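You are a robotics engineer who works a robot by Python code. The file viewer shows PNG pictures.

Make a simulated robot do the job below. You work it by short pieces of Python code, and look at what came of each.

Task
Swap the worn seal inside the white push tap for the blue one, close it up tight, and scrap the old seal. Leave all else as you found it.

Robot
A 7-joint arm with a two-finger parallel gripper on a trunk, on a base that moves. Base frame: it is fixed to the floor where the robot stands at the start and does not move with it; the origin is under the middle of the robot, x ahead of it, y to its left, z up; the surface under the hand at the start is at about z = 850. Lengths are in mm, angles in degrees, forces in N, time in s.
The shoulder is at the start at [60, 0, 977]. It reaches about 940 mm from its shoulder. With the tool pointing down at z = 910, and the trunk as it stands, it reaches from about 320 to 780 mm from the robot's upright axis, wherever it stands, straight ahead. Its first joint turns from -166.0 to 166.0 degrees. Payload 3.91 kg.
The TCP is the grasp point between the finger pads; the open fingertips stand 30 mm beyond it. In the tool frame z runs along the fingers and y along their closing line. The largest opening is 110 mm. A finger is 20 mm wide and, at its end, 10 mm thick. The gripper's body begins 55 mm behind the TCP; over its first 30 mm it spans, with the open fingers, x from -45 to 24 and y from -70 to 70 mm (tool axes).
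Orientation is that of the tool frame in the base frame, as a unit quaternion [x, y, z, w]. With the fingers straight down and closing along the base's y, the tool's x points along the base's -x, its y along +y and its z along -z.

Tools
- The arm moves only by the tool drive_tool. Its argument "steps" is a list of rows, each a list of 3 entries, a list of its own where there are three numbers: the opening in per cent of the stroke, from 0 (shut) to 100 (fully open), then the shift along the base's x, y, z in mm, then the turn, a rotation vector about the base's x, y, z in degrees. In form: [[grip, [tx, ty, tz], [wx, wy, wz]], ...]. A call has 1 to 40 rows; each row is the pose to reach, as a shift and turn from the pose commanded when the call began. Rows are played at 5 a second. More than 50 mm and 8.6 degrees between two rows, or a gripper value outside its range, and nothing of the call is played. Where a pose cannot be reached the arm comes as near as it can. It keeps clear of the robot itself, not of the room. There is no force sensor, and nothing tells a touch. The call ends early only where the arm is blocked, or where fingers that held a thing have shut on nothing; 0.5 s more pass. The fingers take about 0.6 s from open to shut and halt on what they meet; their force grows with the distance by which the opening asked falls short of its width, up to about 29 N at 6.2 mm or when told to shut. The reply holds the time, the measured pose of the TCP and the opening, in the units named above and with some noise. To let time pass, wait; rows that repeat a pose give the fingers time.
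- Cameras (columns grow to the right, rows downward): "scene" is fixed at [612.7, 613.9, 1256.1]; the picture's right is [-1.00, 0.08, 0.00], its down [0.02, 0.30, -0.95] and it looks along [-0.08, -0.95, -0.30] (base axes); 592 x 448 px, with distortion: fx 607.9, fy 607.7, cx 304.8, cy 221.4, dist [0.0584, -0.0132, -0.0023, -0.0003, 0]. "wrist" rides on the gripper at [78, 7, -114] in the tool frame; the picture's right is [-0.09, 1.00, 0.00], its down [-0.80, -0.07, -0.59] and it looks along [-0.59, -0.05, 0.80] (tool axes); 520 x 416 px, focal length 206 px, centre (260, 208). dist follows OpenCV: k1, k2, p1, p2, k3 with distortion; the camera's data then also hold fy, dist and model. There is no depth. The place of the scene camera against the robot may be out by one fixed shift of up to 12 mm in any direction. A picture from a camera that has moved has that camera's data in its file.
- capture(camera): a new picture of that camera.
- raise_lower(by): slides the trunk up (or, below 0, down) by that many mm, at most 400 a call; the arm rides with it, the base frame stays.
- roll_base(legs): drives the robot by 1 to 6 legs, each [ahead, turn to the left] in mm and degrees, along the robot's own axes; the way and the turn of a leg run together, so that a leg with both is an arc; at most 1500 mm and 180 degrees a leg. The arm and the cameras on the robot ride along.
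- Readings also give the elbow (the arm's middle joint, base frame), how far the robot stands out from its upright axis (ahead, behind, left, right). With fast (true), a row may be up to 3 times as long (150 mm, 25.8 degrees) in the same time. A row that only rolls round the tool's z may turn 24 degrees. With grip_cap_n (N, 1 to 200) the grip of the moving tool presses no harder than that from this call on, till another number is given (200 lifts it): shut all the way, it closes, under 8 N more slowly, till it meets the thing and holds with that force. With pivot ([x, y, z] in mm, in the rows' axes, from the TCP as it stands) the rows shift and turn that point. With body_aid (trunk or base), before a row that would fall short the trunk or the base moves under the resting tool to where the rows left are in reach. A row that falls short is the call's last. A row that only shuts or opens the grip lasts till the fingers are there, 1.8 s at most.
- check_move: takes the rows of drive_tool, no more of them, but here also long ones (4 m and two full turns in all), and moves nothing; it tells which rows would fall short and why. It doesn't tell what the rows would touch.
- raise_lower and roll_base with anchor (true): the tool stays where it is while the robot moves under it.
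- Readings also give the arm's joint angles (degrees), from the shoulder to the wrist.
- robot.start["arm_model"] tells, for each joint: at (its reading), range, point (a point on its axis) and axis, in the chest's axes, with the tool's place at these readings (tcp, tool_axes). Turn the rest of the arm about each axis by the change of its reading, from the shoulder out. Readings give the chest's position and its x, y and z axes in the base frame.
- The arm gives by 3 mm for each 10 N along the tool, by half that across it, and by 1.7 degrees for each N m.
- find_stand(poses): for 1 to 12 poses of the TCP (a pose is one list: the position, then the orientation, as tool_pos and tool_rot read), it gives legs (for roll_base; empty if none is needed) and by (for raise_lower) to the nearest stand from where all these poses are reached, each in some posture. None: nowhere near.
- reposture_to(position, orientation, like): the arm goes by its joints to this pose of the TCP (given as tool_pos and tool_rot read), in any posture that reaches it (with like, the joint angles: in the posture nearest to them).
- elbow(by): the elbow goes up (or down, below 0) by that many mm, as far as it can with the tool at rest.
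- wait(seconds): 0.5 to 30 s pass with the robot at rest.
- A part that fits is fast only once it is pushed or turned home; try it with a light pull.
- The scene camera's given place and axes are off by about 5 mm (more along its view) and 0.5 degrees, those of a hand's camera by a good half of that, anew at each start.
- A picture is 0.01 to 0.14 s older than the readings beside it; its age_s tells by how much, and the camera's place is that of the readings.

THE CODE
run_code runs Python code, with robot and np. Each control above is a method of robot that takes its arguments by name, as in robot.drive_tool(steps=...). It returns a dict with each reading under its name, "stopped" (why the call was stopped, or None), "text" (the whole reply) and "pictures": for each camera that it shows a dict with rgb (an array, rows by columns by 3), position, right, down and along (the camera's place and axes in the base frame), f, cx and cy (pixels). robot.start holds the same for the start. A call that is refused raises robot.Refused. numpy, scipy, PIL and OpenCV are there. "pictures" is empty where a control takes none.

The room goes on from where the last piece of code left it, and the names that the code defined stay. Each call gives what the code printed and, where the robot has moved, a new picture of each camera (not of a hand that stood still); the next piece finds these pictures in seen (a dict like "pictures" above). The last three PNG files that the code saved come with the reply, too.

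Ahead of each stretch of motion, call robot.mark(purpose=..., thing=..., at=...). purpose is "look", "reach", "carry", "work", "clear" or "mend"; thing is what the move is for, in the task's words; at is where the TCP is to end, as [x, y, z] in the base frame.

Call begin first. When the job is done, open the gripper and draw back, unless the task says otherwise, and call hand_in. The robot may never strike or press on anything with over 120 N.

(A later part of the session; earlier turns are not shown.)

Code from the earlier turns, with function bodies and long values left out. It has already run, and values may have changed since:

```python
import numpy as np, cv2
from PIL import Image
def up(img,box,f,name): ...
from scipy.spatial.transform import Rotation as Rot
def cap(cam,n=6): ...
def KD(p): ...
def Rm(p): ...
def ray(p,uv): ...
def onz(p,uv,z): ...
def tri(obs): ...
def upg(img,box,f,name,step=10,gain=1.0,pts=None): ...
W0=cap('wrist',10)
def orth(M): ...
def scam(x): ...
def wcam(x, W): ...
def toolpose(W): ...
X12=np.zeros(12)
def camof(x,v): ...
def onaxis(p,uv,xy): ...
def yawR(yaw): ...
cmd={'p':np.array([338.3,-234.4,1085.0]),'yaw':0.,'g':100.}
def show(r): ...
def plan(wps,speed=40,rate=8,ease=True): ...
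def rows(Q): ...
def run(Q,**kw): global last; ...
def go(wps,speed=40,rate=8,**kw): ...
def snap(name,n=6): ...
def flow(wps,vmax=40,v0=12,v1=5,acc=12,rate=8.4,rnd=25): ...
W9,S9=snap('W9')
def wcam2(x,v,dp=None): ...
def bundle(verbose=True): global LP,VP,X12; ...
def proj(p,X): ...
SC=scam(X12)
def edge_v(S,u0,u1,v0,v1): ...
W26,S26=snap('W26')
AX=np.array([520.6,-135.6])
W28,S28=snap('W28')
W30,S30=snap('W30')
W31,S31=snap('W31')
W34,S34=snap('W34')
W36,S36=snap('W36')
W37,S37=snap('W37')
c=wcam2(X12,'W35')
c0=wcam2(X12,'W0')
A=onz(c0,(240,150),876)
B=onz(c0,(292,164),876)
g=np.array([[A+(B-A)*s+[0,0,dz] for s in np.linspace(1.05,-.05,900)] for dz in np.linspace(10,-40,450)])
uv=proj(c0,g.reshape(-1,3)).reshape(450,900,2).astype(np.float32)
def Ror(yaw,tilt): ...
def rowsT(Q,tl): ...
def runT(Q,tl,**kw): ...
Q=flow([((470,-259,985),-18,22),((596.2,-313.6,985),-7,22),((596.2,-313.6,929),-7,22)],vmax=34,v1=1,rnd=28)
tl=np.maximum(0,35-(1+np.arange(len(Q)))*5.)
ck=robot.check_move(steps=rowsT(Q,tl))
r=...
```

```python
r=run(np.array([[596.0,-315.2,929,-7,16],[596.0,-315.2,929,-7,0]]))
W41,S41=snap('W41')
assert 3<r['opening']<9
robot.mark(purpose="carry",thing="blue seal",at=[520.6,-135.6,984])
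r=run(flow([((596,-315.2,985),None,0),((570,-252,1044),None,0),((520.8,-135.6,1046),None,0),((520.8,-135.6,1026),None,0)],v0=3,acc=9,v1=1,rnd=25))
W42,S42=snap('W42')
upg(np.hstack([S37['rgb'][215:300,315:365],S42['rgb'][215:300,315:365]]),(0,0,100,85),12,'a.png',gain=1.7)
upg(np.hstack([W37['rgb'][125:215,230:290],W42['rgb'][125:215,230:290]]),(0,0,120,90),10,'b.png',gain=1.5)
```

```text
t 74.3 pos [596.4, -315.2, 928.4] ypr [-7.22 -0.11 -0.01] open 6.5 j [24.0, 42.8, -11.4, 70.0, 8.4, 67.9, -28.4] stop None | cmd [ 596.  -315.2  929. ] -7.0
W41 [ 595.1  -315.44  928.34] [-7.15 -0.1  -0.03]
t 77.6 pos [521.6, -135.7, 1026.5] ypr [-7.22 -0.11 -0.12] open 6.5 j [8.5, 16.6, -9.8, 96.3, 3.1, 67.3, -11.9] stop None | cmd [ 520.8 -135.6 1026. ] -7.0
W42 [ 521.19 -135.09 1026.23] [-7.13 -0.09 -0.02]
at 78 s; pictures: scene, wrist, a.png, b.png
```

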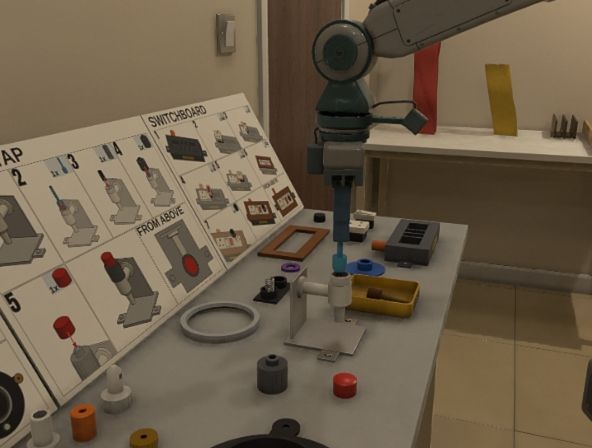

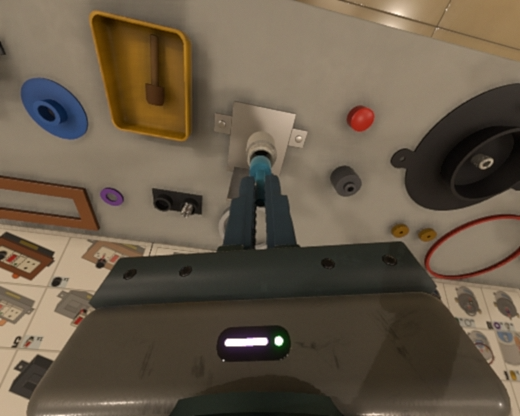

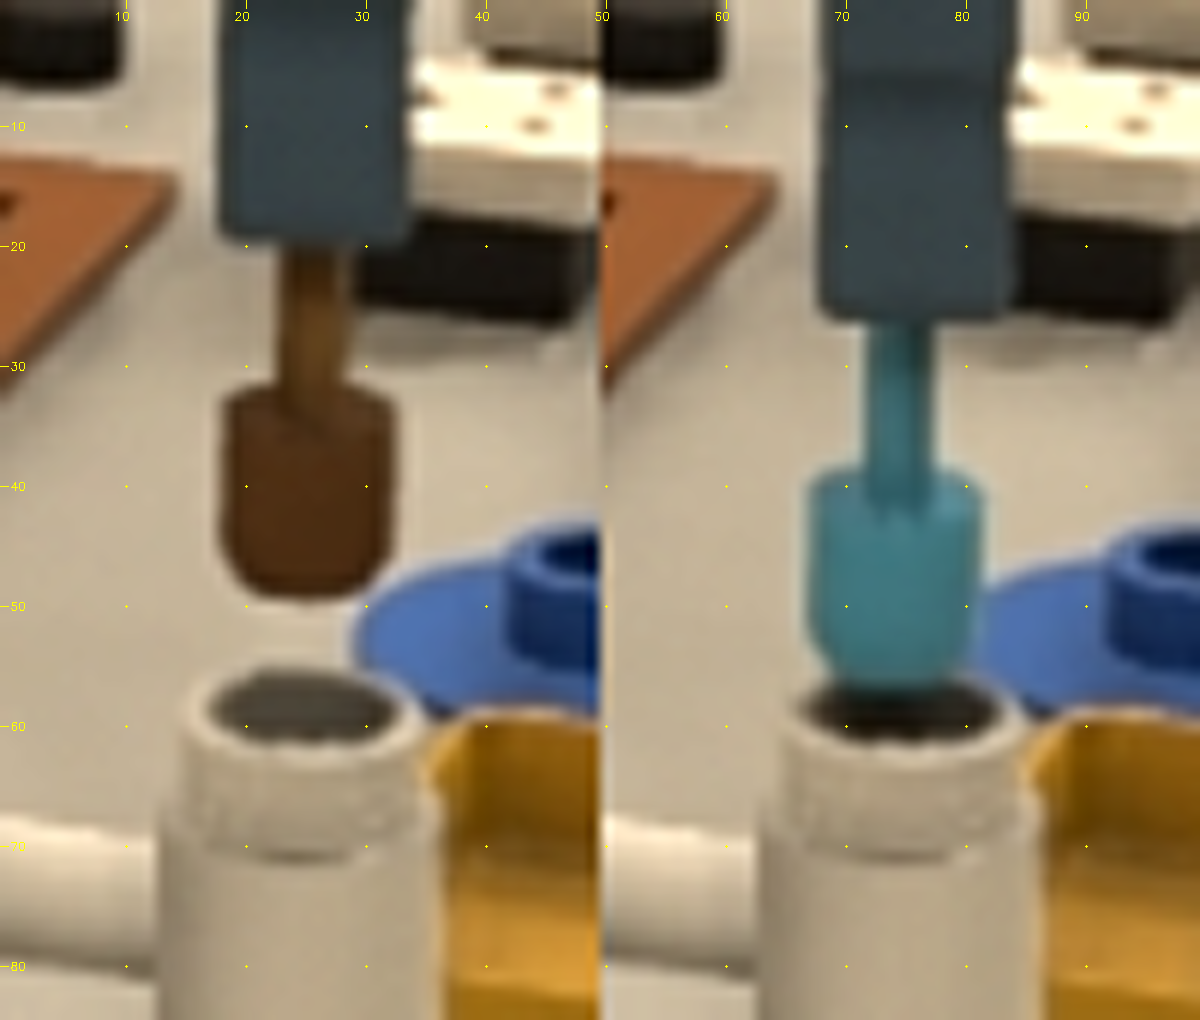

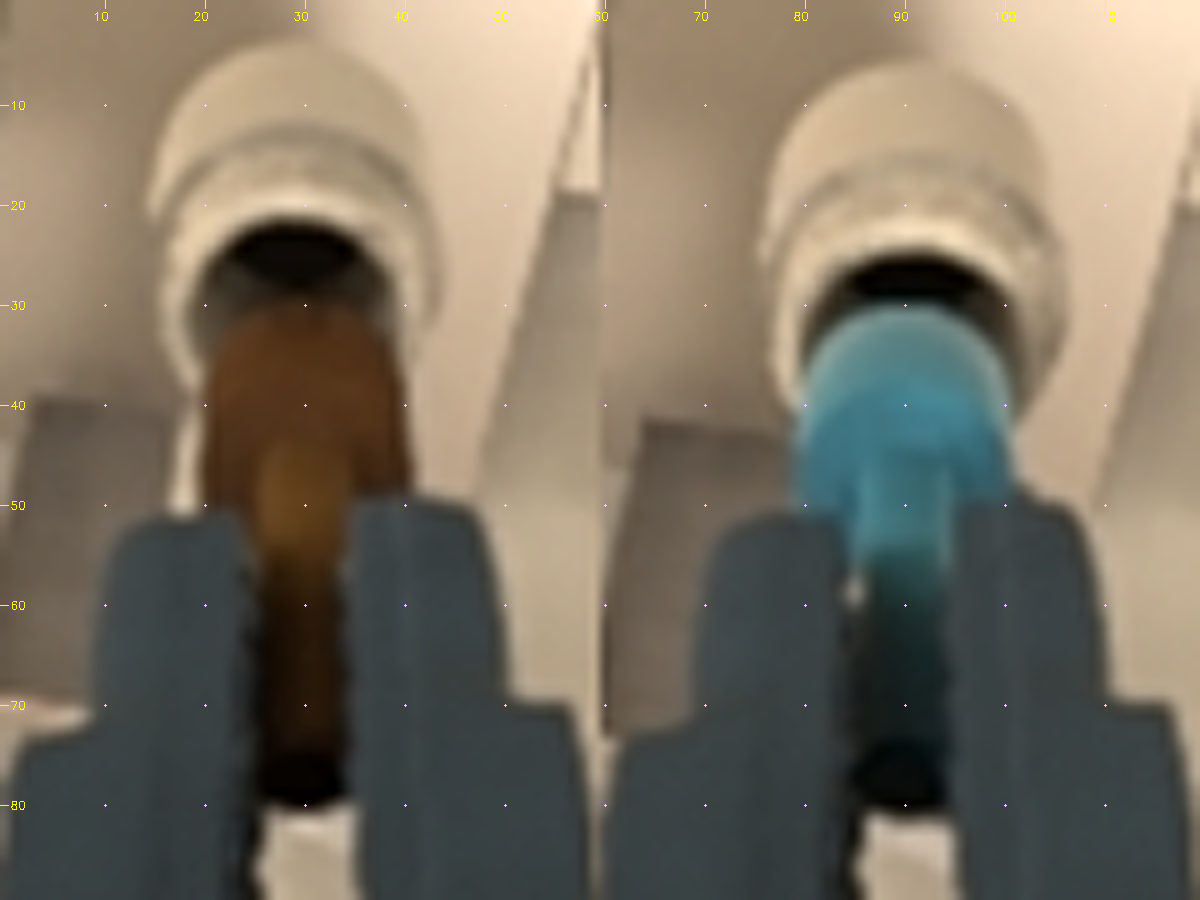

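```python
r=run(flow([((519.7,-134.8,1021),None,0),((519.7,-134.8,982),None,0)],vmax=7,v0=3,acc=3,v1=1,rnd=3))
W43,S43=snap('W43')
upg(np.hstack([S36['rgb'][235:300,315:365],S43['rgb'][235:300,315:365]]),(0,0,100,65),12,'a.png',gain=1.7)
upg(np.hstack([W36['rgb'][135:215,230:290],W43['rgb'][135:215,230:290]]),(0,0,120,80),10,'b.png',gain=1.5)
```

```text
t 79.4 pos [520.3, -135.1, 985.3] ypr [-7.22 -0.23 -0.01] open 6.5 j [8.6, 18.3, -9.5, 100.8, 3.5, 60.9, -12.2] stop None | cmd [ 519.7 -134.8  982. ] -7.0
W43 [ 519.02 -134.46  986.81] [-7.16 -0.36 -0.08]
at 79 s; pictures: scene, wrist, a.png, b.png
```

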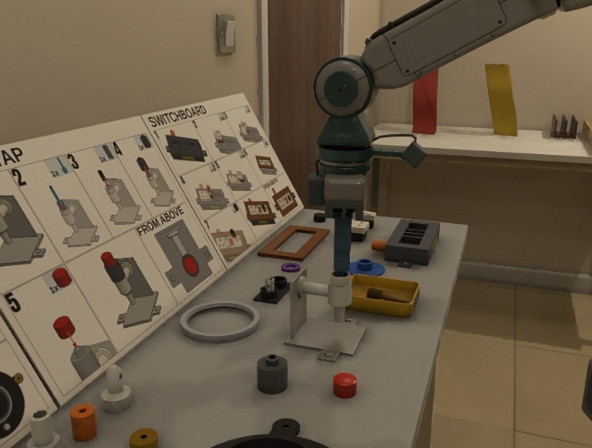

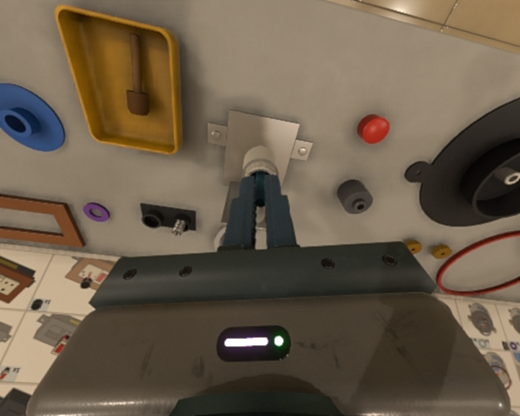

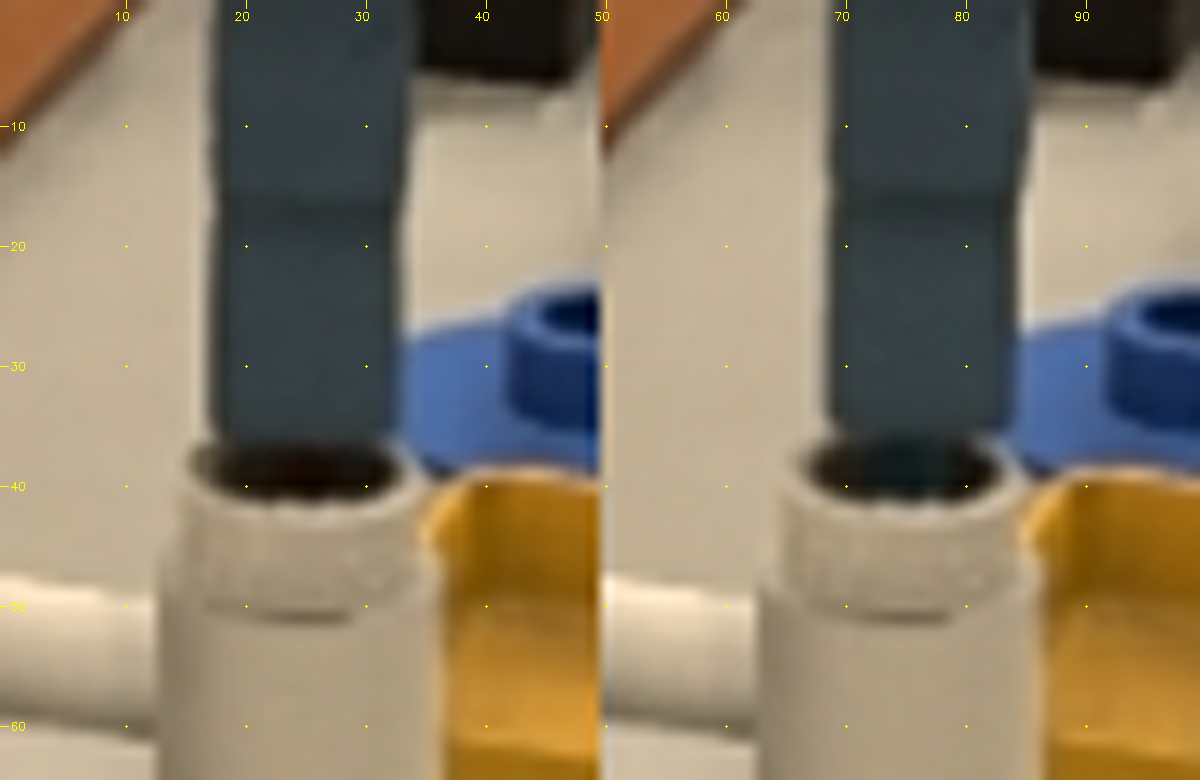

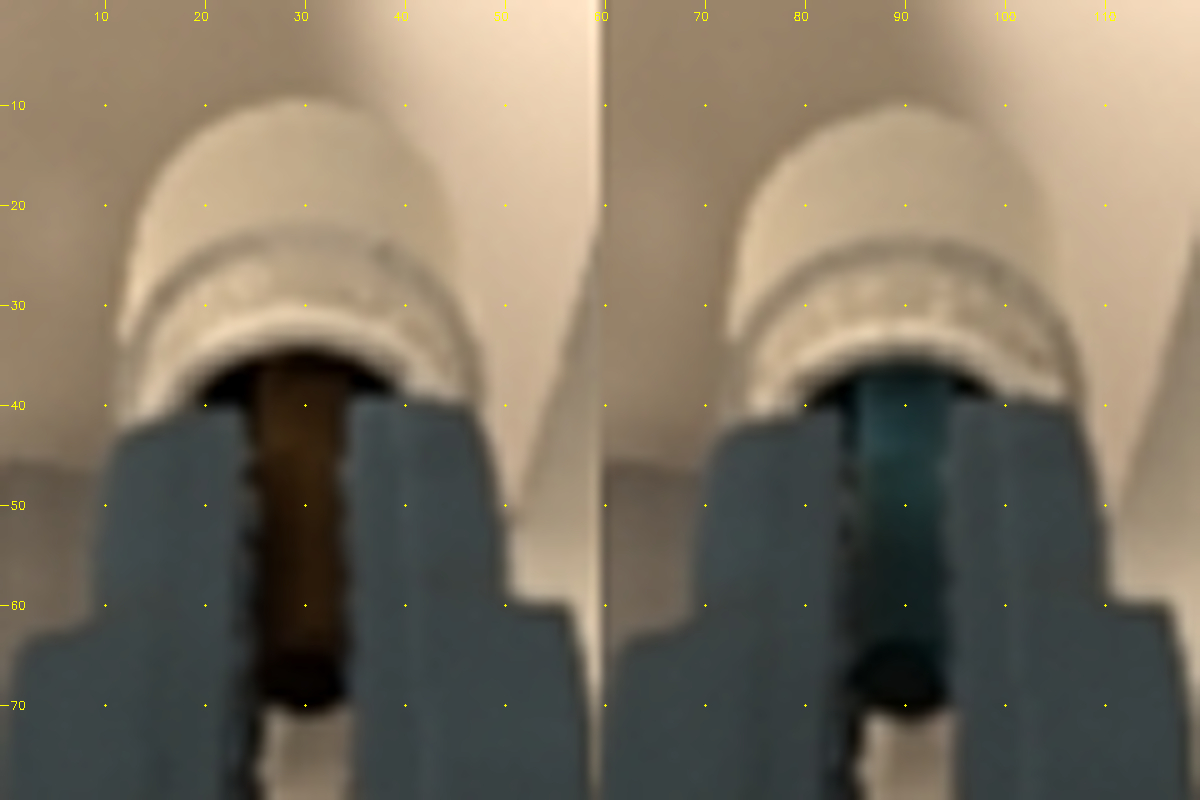

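```python
robot.mark(purpose="clear",thing="blue seal",at=[520,-135,985])
r=run(np.array([[519.7,-134.8,984,-7,10],[519.7,-134.8,985,-7,22]]))
robot.mark(purpose="reach",thing="spring of the push tap",at=[611.5,-276.5,898.5])
r=run(flow([((519.7,-134.8,1035),None,22),((580,-228,1025),None,22),((611.5,-276.8,965),None,22),((611.5,-276.8,898.8),None,22)],v0=10,v1=1,rnd=25))
W44,S44=snap('W44')
upg(np.hstack([S31['rgb'][235:310,320:360],S44['rgb'][235:310,320:360],S44['rgb'][235:310,250:290]]),(0,0,120,75),10,'a.png',gain=1.7)
upg(np.hstack([W34['rgb'][145:225,230:290],W44['rgb'][145:225,230:290]]),(0,0,120,80),10,'b.png',gain=2)
```

```text
t 80.1 pos [520.0, -134.7, 984.5] ypr [-7.22  0.11  0.01] open 23.8 j [8.6, 18.4, -9.6, 100.8, 3.4, 61.2, -12.1] stop None | cmd [ 519.7 -134.8  985. ] -7.0
t 82.9 pos [611.3, -277.1, 898.0] ypr [-7.22  0.11  0.01] open 23.8 j [20.9, 43.6, -9.8, 73.6, 7.5, 63.6, -24.3] stop None | cmd [ 611.5 -276.8  898.8] -7.0
W44 [ 609.8  -276.39  897.96] [-7.12  0.11 -0.03]
at 83 s; pictures: scene, wrist, a.png, b.png
```

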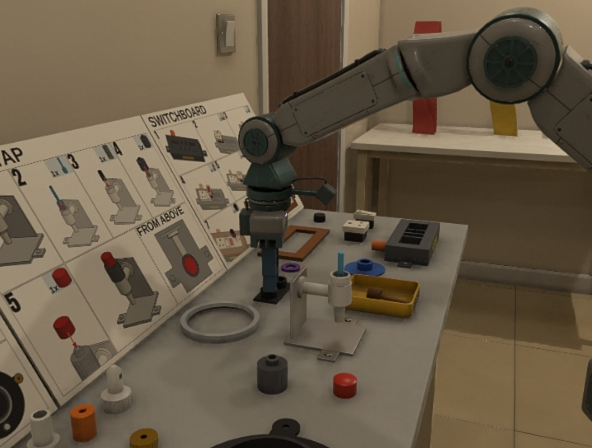

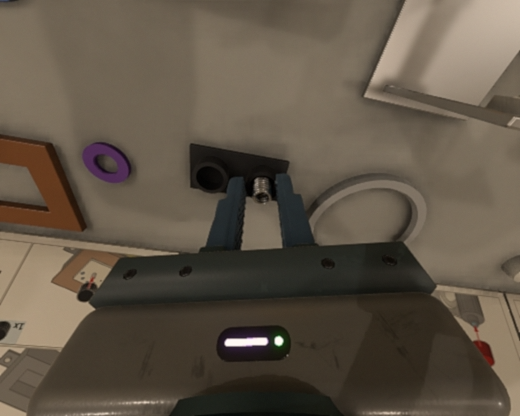

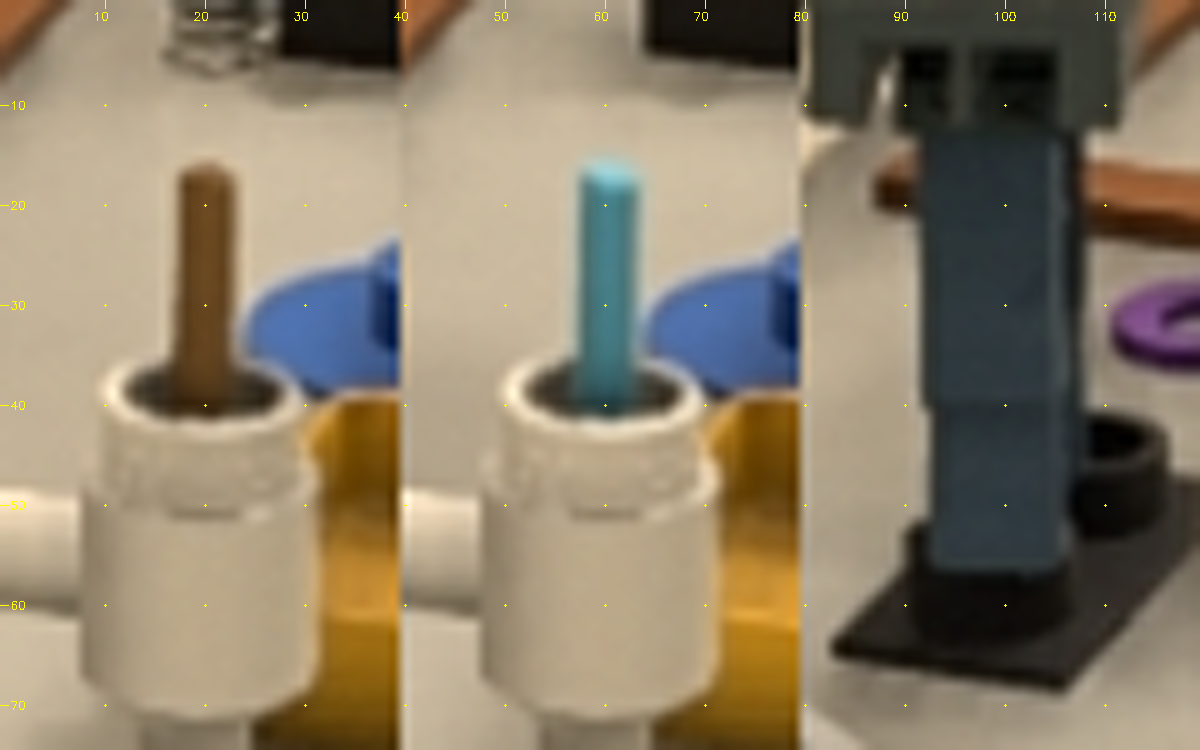

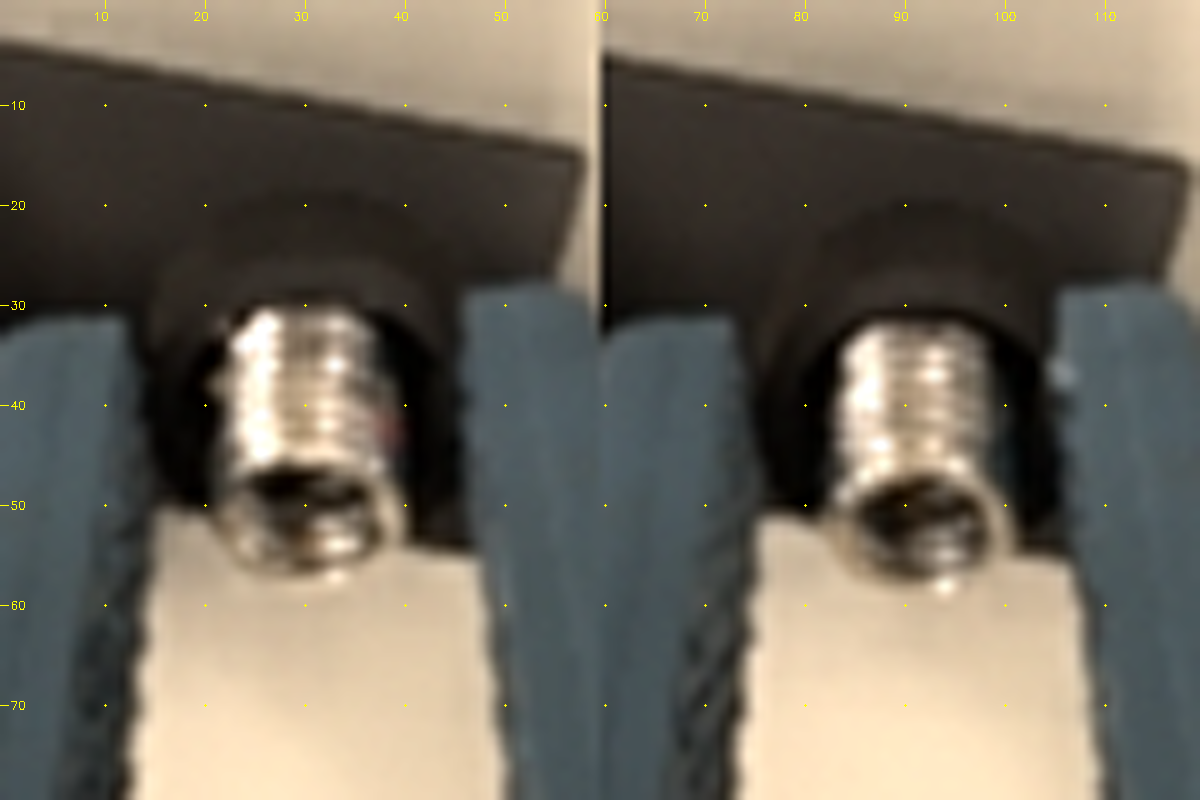

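```python
r=run(np.array([[612.3,-275.8,898.8,-7,18],[612.3,-275.8,898.8,-7,0]]),grip_cap_n=15)
W45,S45=snap('W45')
assert 10<r['opening']<17
robot.mark(purpose="carry",thing="spring of the push tap",at=[520.6,-135.6,977])
r=run(flow([((612.3,-275.8,975),None,0),((580,-226,1044),None,0),((520.7,-134.9,1046),None,0),((520.7,-134.9,1026),None,0)],v0=3,acc=9,v1=1,rnd=25))
W46,S46=snap('W46')
upg(np.hstack([S31['rgb'][215:290,315:365],S46['rgb'][215:290,315:365]]),(0,0,100,75),12,'a.png',gain=1.7)
upg(np.hstack([W31['rgb'][125:215,230:290],W46['rgb'][125:215,230:290]]),(0,0,120,90),10,'b.png',gain=1.5)
```

```text
t 84.2 pos [611.2, -276.2, 899.3] ypr [-7.22  0.11  0.01] open 13.7 j [20.8, 43.5, -9.8, 73.6, 7.5, 63.6, -24.2] stop None | cmd [ 612.3 -275.8  898.8] -7.0
W45 [ 611.09 -275.16  898.54] [-7.16  0.11  0.07]
t 87.4 pos [520.4, -134.9, 1024.9] ypr [-7.22  0.11  0.01] open 13.7 j [9.0, 16.5, -8.9, 96.4, 2.7, 67.4, -11.5] stop None | cmd [ 520.7 -134.9 1026. ] -7.0
W46 [ 520.01 -134.27 1024.28] [-7.14  0.15  0.05]
at 87 s; pictures: scene, wrist, a.png, b.png
```

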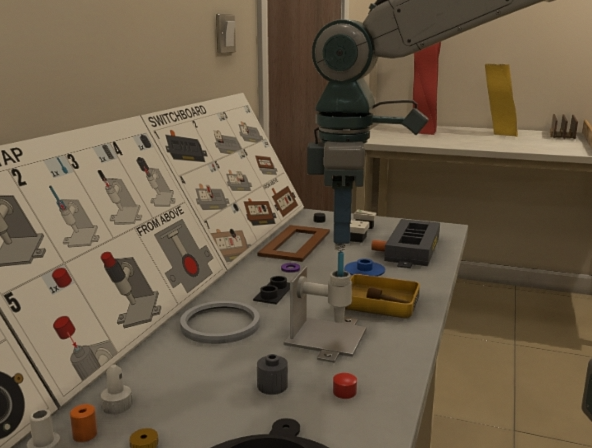

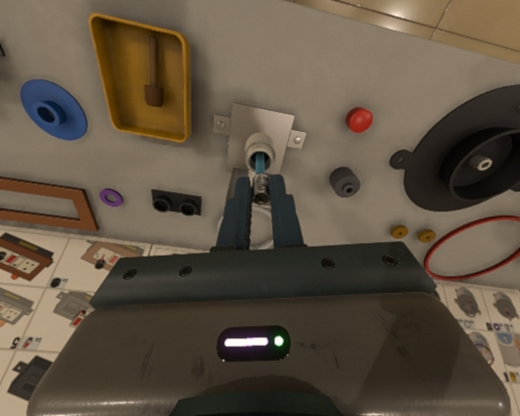

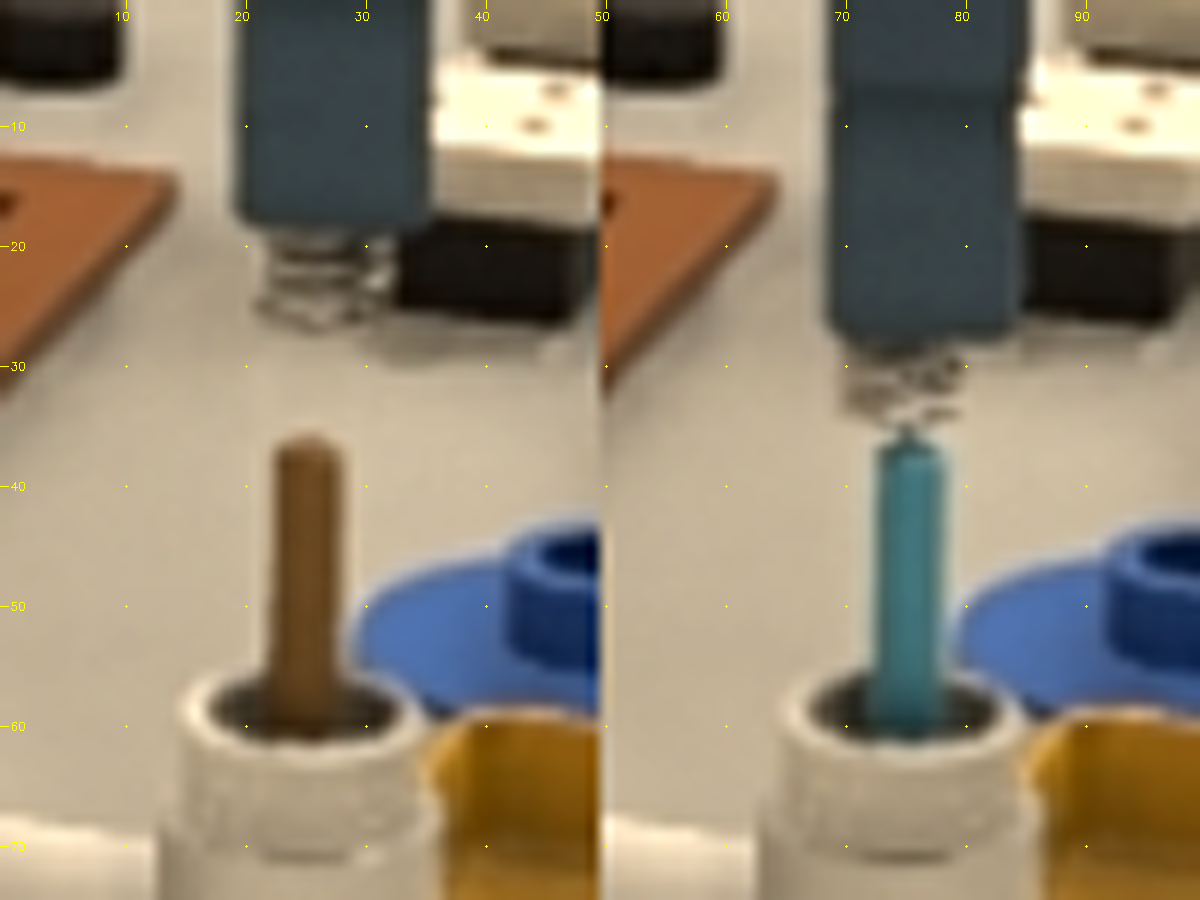

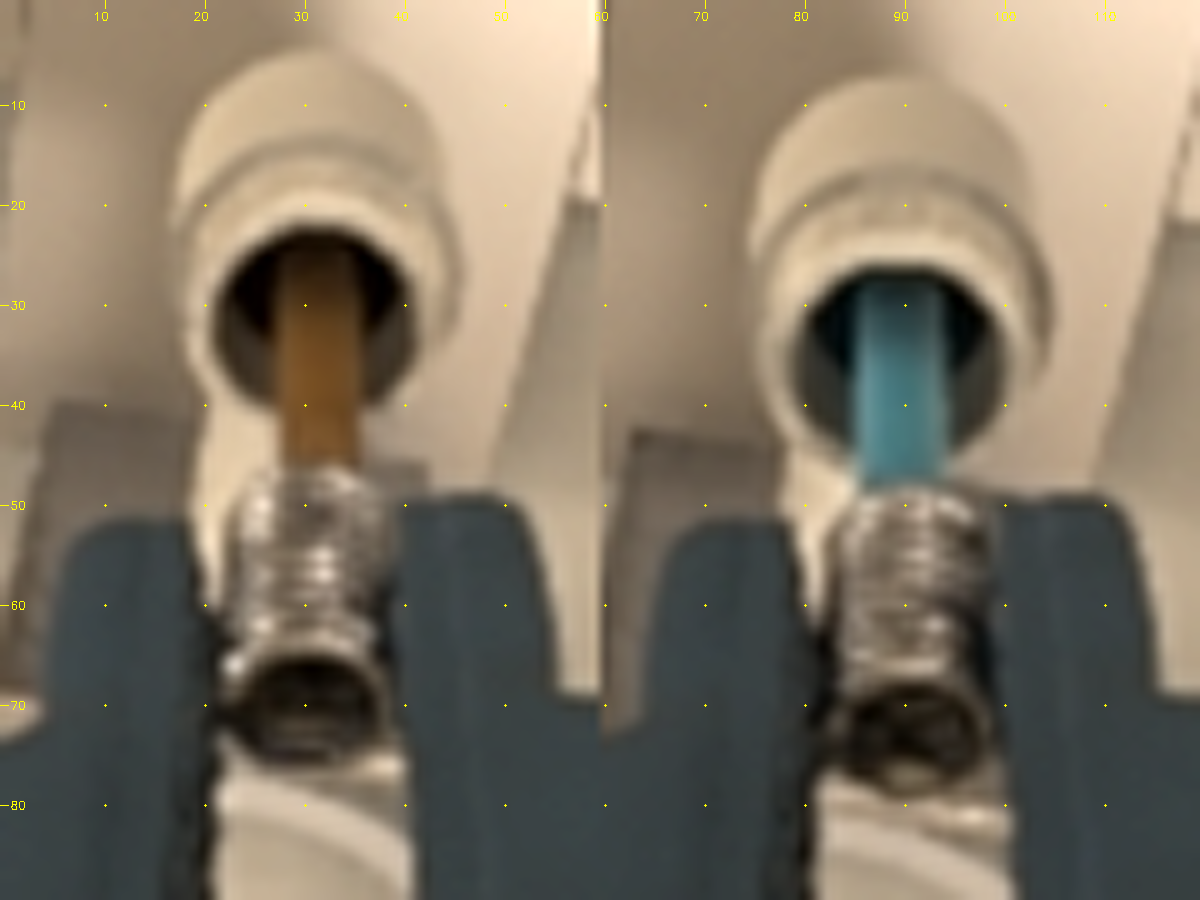

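```python
r=run(flow([((520.0,-135.2,1022),None,0),((519.8,-135.2,978),None,0)],vmax=8,v0=2,acc=3,v1=1,rnd=3))
W47,S47=snap('W47')
upg(np.hstack([S30['rgb'][235:300,315:365],S47['rgb'][235:300,315:365]]),(0,0,100,65),12,'a.png',gain=1.7)
upg(np.hstack([W30['rgb'][135:225,230:290],W47['rgb'][135:225,230:290]]),(0,0,120,90),10,'b.png',gain=1.5)
c=wcam2(X12,'W46')
upg(np.hstack([W46['rgb'][155:205,320:370],S46['rgb'][345:395,247:297]]),(0,0,100,50),12,'c.png',gain=2)
```

```text
t 89.5 pos [519.4, -134.9, 977.5] ypr [-7.22  0.11  0.01] open 13.7 j [9.3, 18.9, -8.8, 101.3, 3.3, 60.2, -12.0] stop None | cmd [ 519.8 -135.2  978. ] -7.0
W47 [ 519.22 -134.85  977.16] [-7.18  0.09  0.08]
at 90 s; pictures: scene, wrist, a.png, b.png, c.png
```

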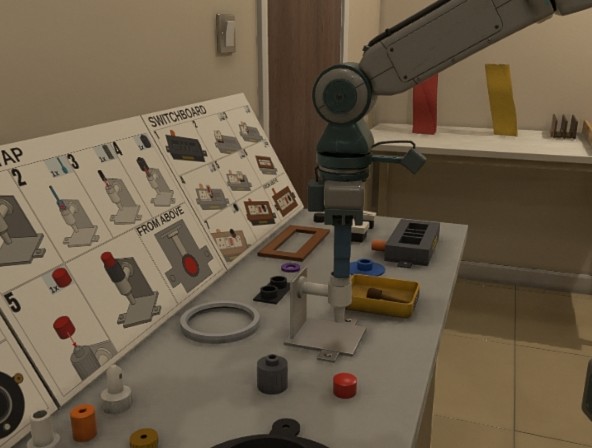

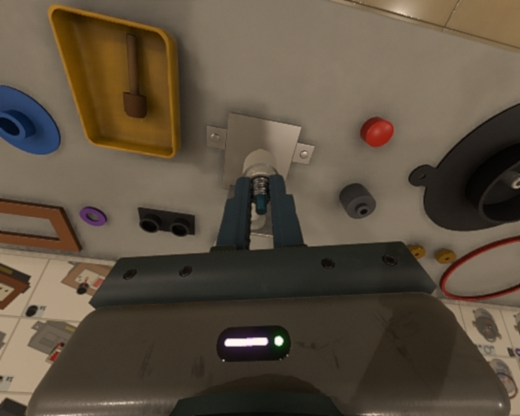

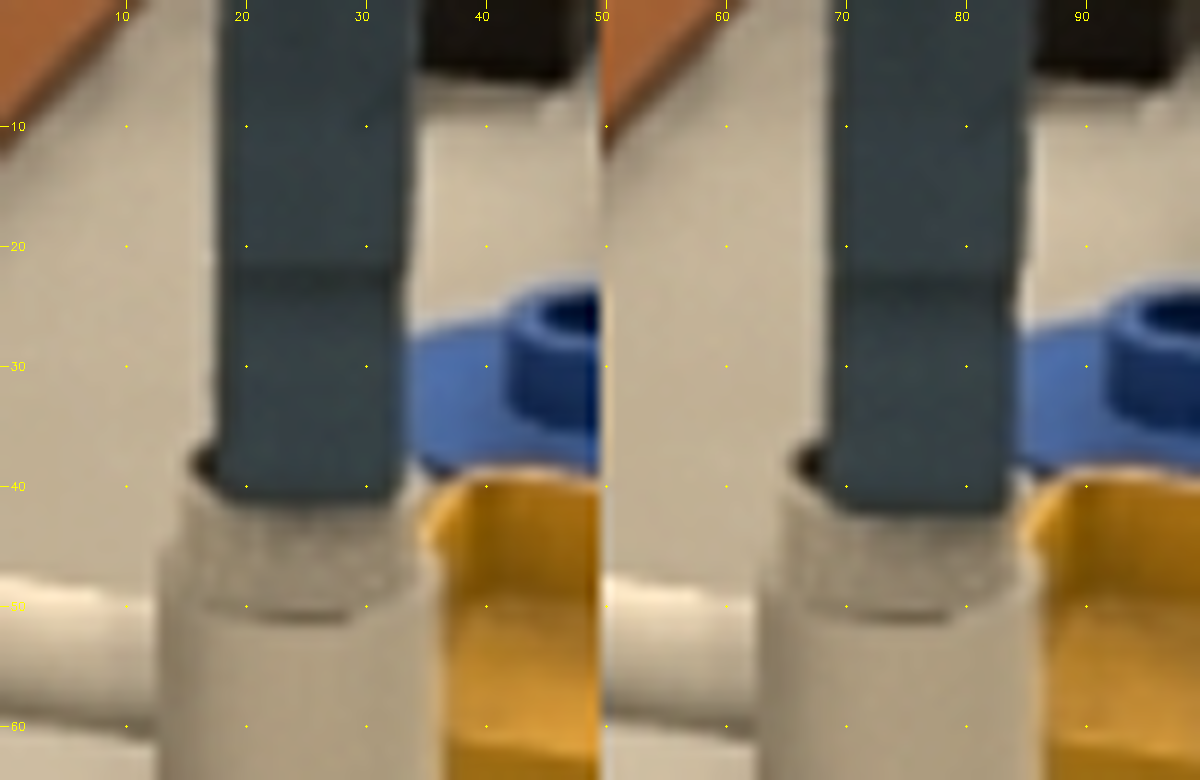

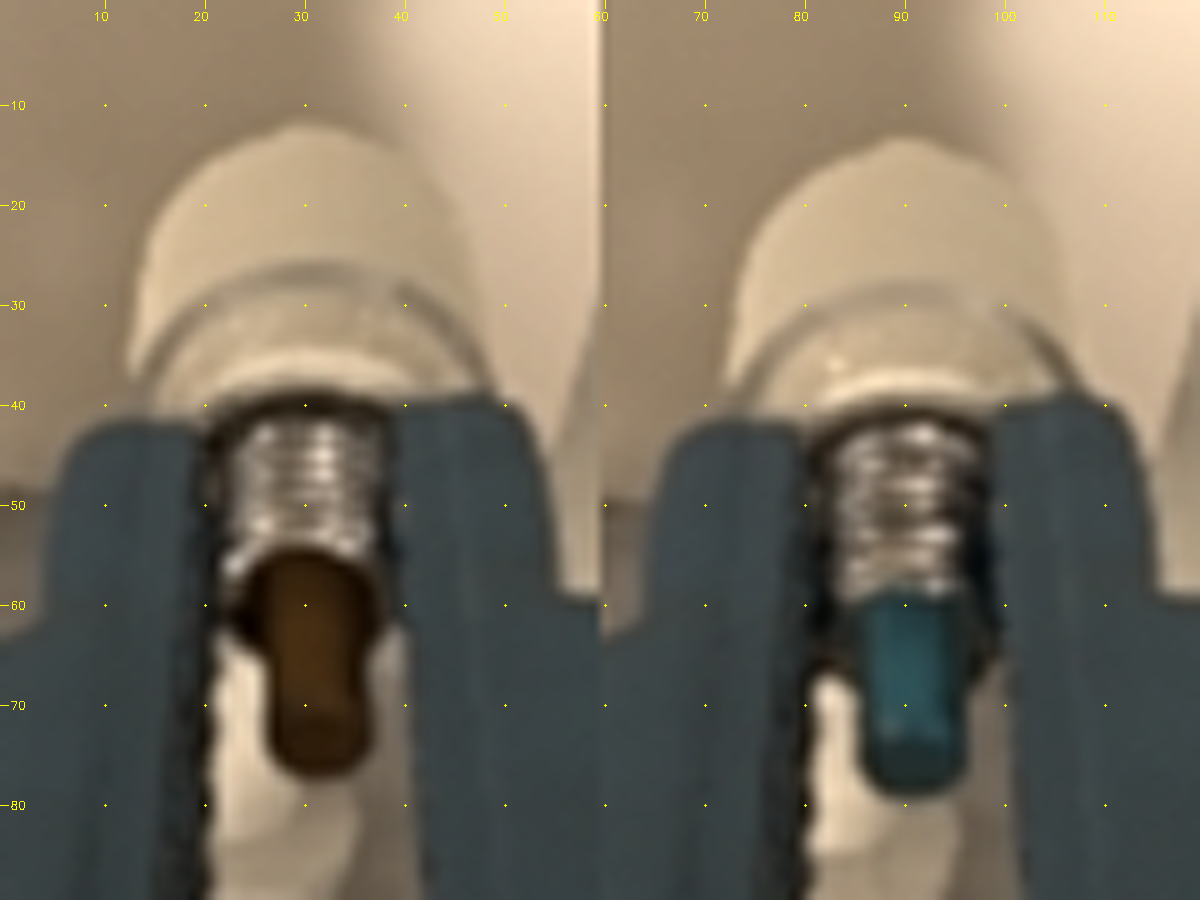

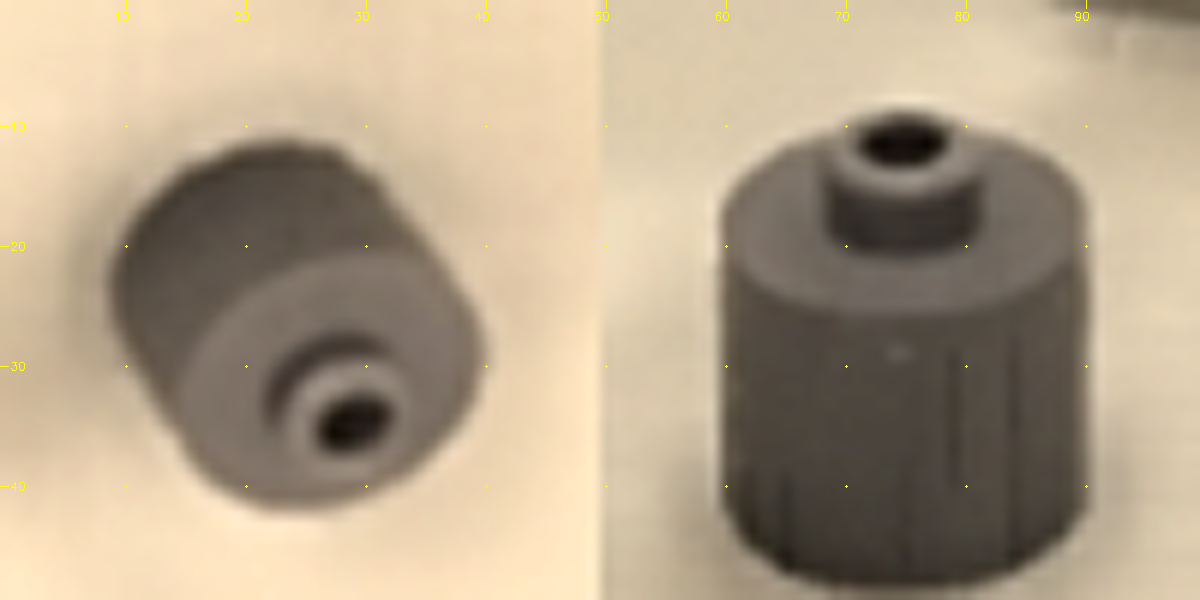

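```python
Cp,e=tri([(SC,(271.7,356.3)),(wcam2(X12,'W46'),(349,189.8))]);print(Cp,e)
robot.mark(purpose="clear",thing="spring of the push tap",at=[520,-135,978])
r=run(np.array([[*cmd['p'],-7,15],[*cmd['p'],-7,25]]))
robot.mark(purpose="reach",thing="grey screw cap of the push tap",at=[614.5,-26.5,887.5])
r=run(flow([((519.8,-135.2,1032),None,30),((580,-66,1022),None,46),((614.5,-26.5,960),None,48),((614.5,-26.5,888),None,48)],v0=10,v1=1,rnd=25),grip_cap_n=200)
W48,S48=snap('W48')
upg(np.hstack([S28['rgb'][335:410,247:297],S48['rgb'][335:410,247:297]]),(0,0,100,75),12,'a.png',gain=2)
upg(np.hstack([W9['rgb'][145:235,220:300],W48['rgb'][145:235,220:300]]),(0,0,160,90),8,'b.png',gain=2)
```

```text
[613.95225624 -27.08655473 888.27178417] [array([0.2, 0.1]), array([-0. ,  0.2])]
t 90.3 pos [519.7, -134.9, 977.4] ypr [-7.22  0.11  0.01] open 27.0 j [9.3, 18.9, -8.8, 101.3, 3.3, 60.1, -12.0] stop None | cmd [ 519.8 -135.2  978. ] -7.0
t 93.0 pos [614.3, -24.5, 887.2] ypr [-7.22  0.11  0.01] open 50.9 j [-0.6, 35.1, -4.7, 90.9, 3.3, 54.3, 2.0] stop None | cmd [614.5 -26.5 888. ] -7.0
W48 [613.68 -25.51 886.83] [-7.2   0.06 -0.03]
at 93 s; pictures: scene, wrist, a.png, b.png
```

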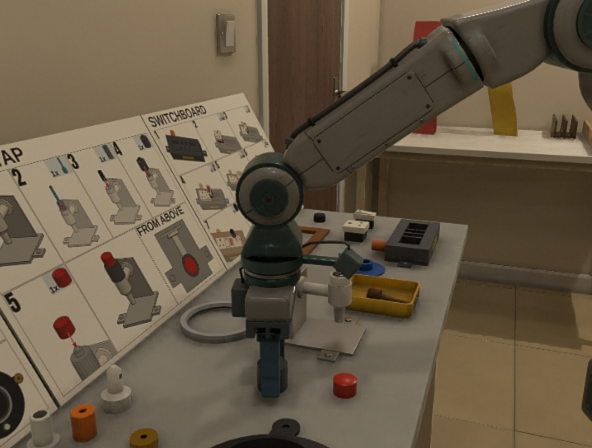

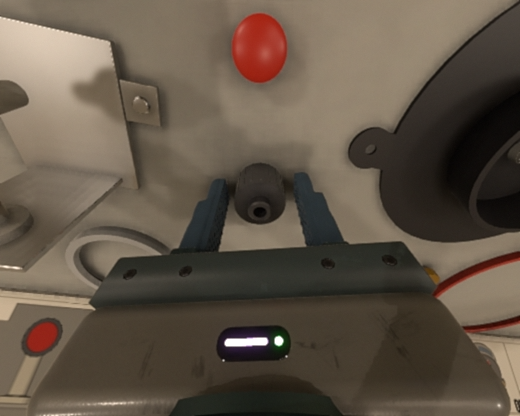

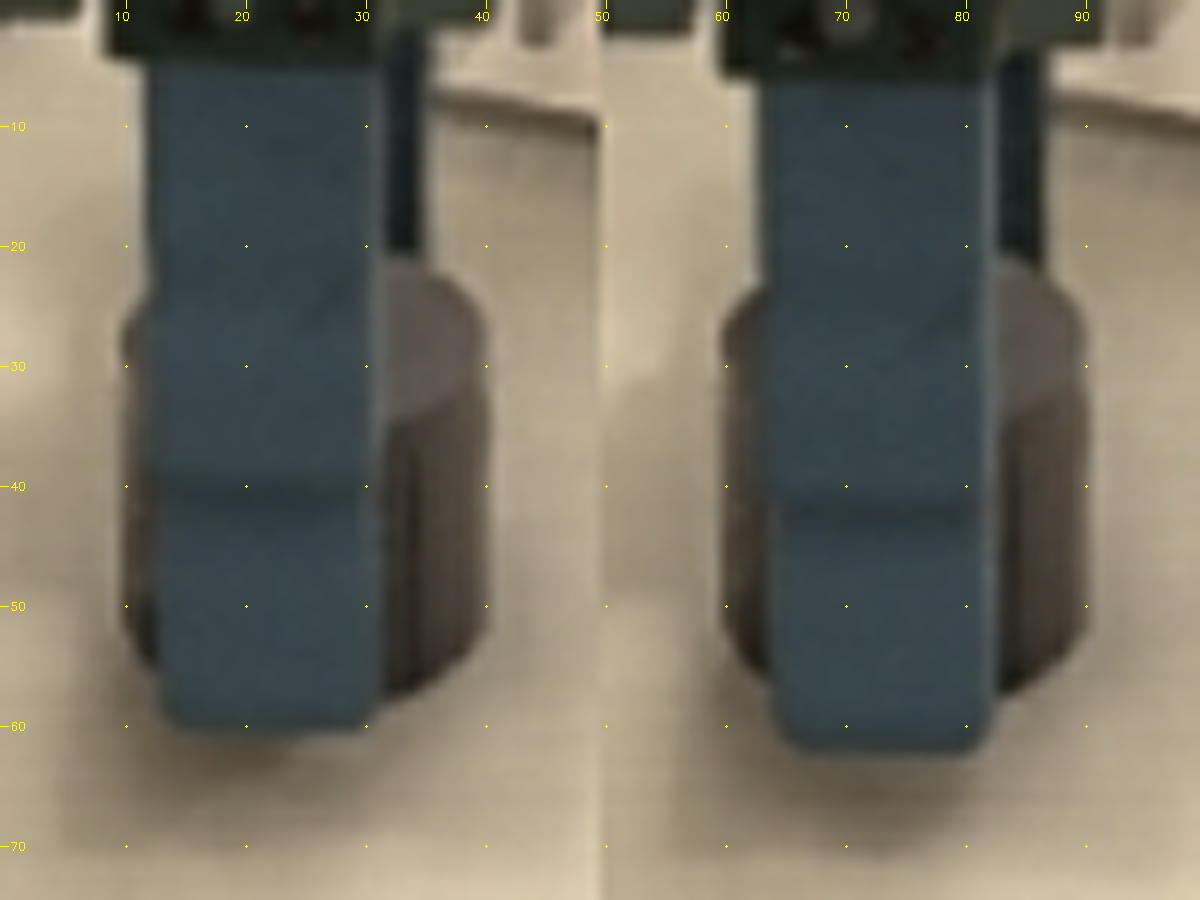

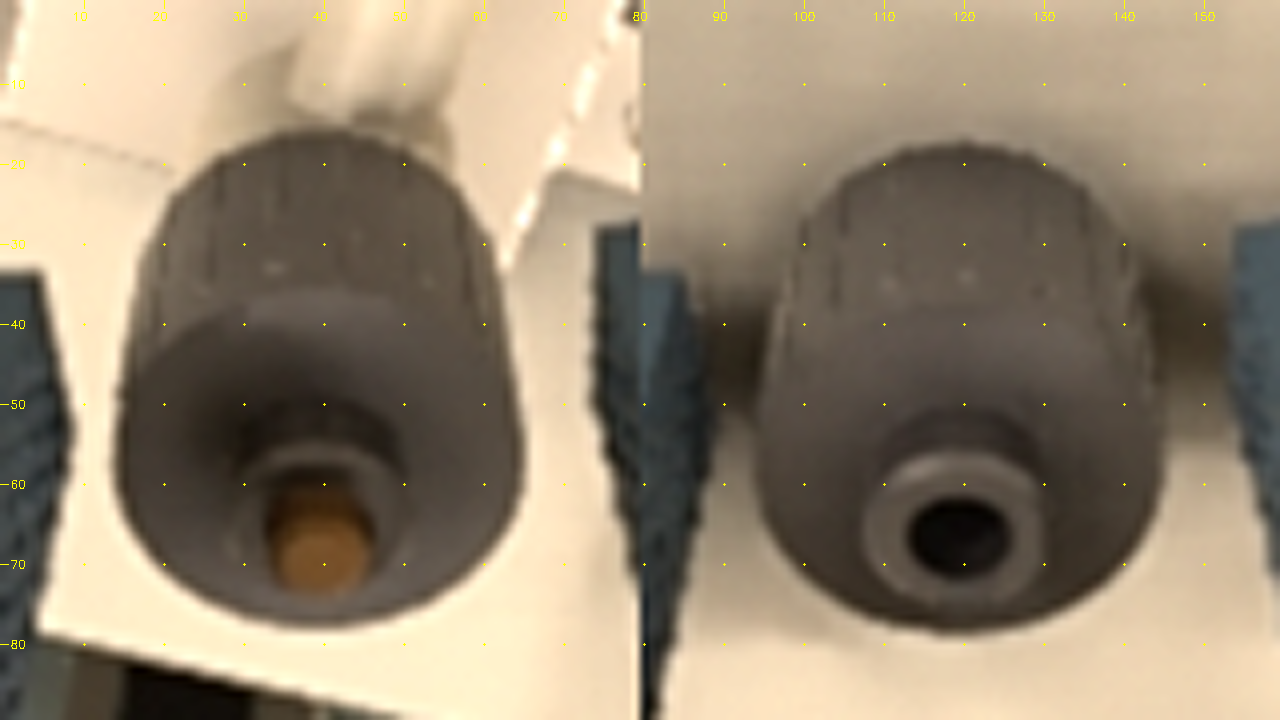

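```python
r=run(np.array([[615.1,-27.1,888,-7,38],[615.1,-27.1,888,-7,0]]))
W49,S49=snap('W49')
assert 32<r['opening']<38
robot.mark(purpose="carry",thing="grey screw cap of the push tap",at=[520.6,-135.6,976])
r=run(flow([((615.1,-27.1,965),None,0),((580,-68,1040),None,0),((520.8,-135.4,1042),None,0),((520.8,-135.4,1020),None,0)],v0=6,acc=10,v1=1,rnd=25))
W50,S50=snap('W50')
upg(np.hstack([S26['rgb'][215:290,315:365],S50['rgb'][215:290,315:365]]),(0,0,100,75),12,'a.png',gain=1.7,pts=proj(SC,[[520.7+17.8*np.cos(a),-135.6+17.8*np.sin(a),983] for a in np.linspace(0,6.28,25)])+[50-315,-215])
upg(np.hstack([W26['rgb'][125:230,230:290],W50['rgb'][125:230,230:290]]),(0,0,120,105),10,'b.png',gain=1.5)
```

```text
t 94.3 pos [615.3, -26.8, 888.1] ypr [-7.22  0.11  0.01] open 35.1 j [-0.5, 35.2, -4.7, 90.5, 3.3, 54.5, 1.9] stop None | cmd [615.1 -27.1 888. ] -7.0
W49 [613.93 -26.32 887.03] [-7.17  0.03  0.09]
t 97.1 pos [521.1, -136.3, 1019.9] ypr [-7.22  0.11  0.01] open 35.1 j [9.7, 16.9, -8.4, 96.9, 2.7, 66.6, -11.6] stop None | cmd [ 520.8 -135.4 1020. ] -7.0
W50 [ 520.19 -135.75 1019.07] [-7.11  0.01  0.04]
at 97 s; pictures: scene, wrist, a.png, b.png
```

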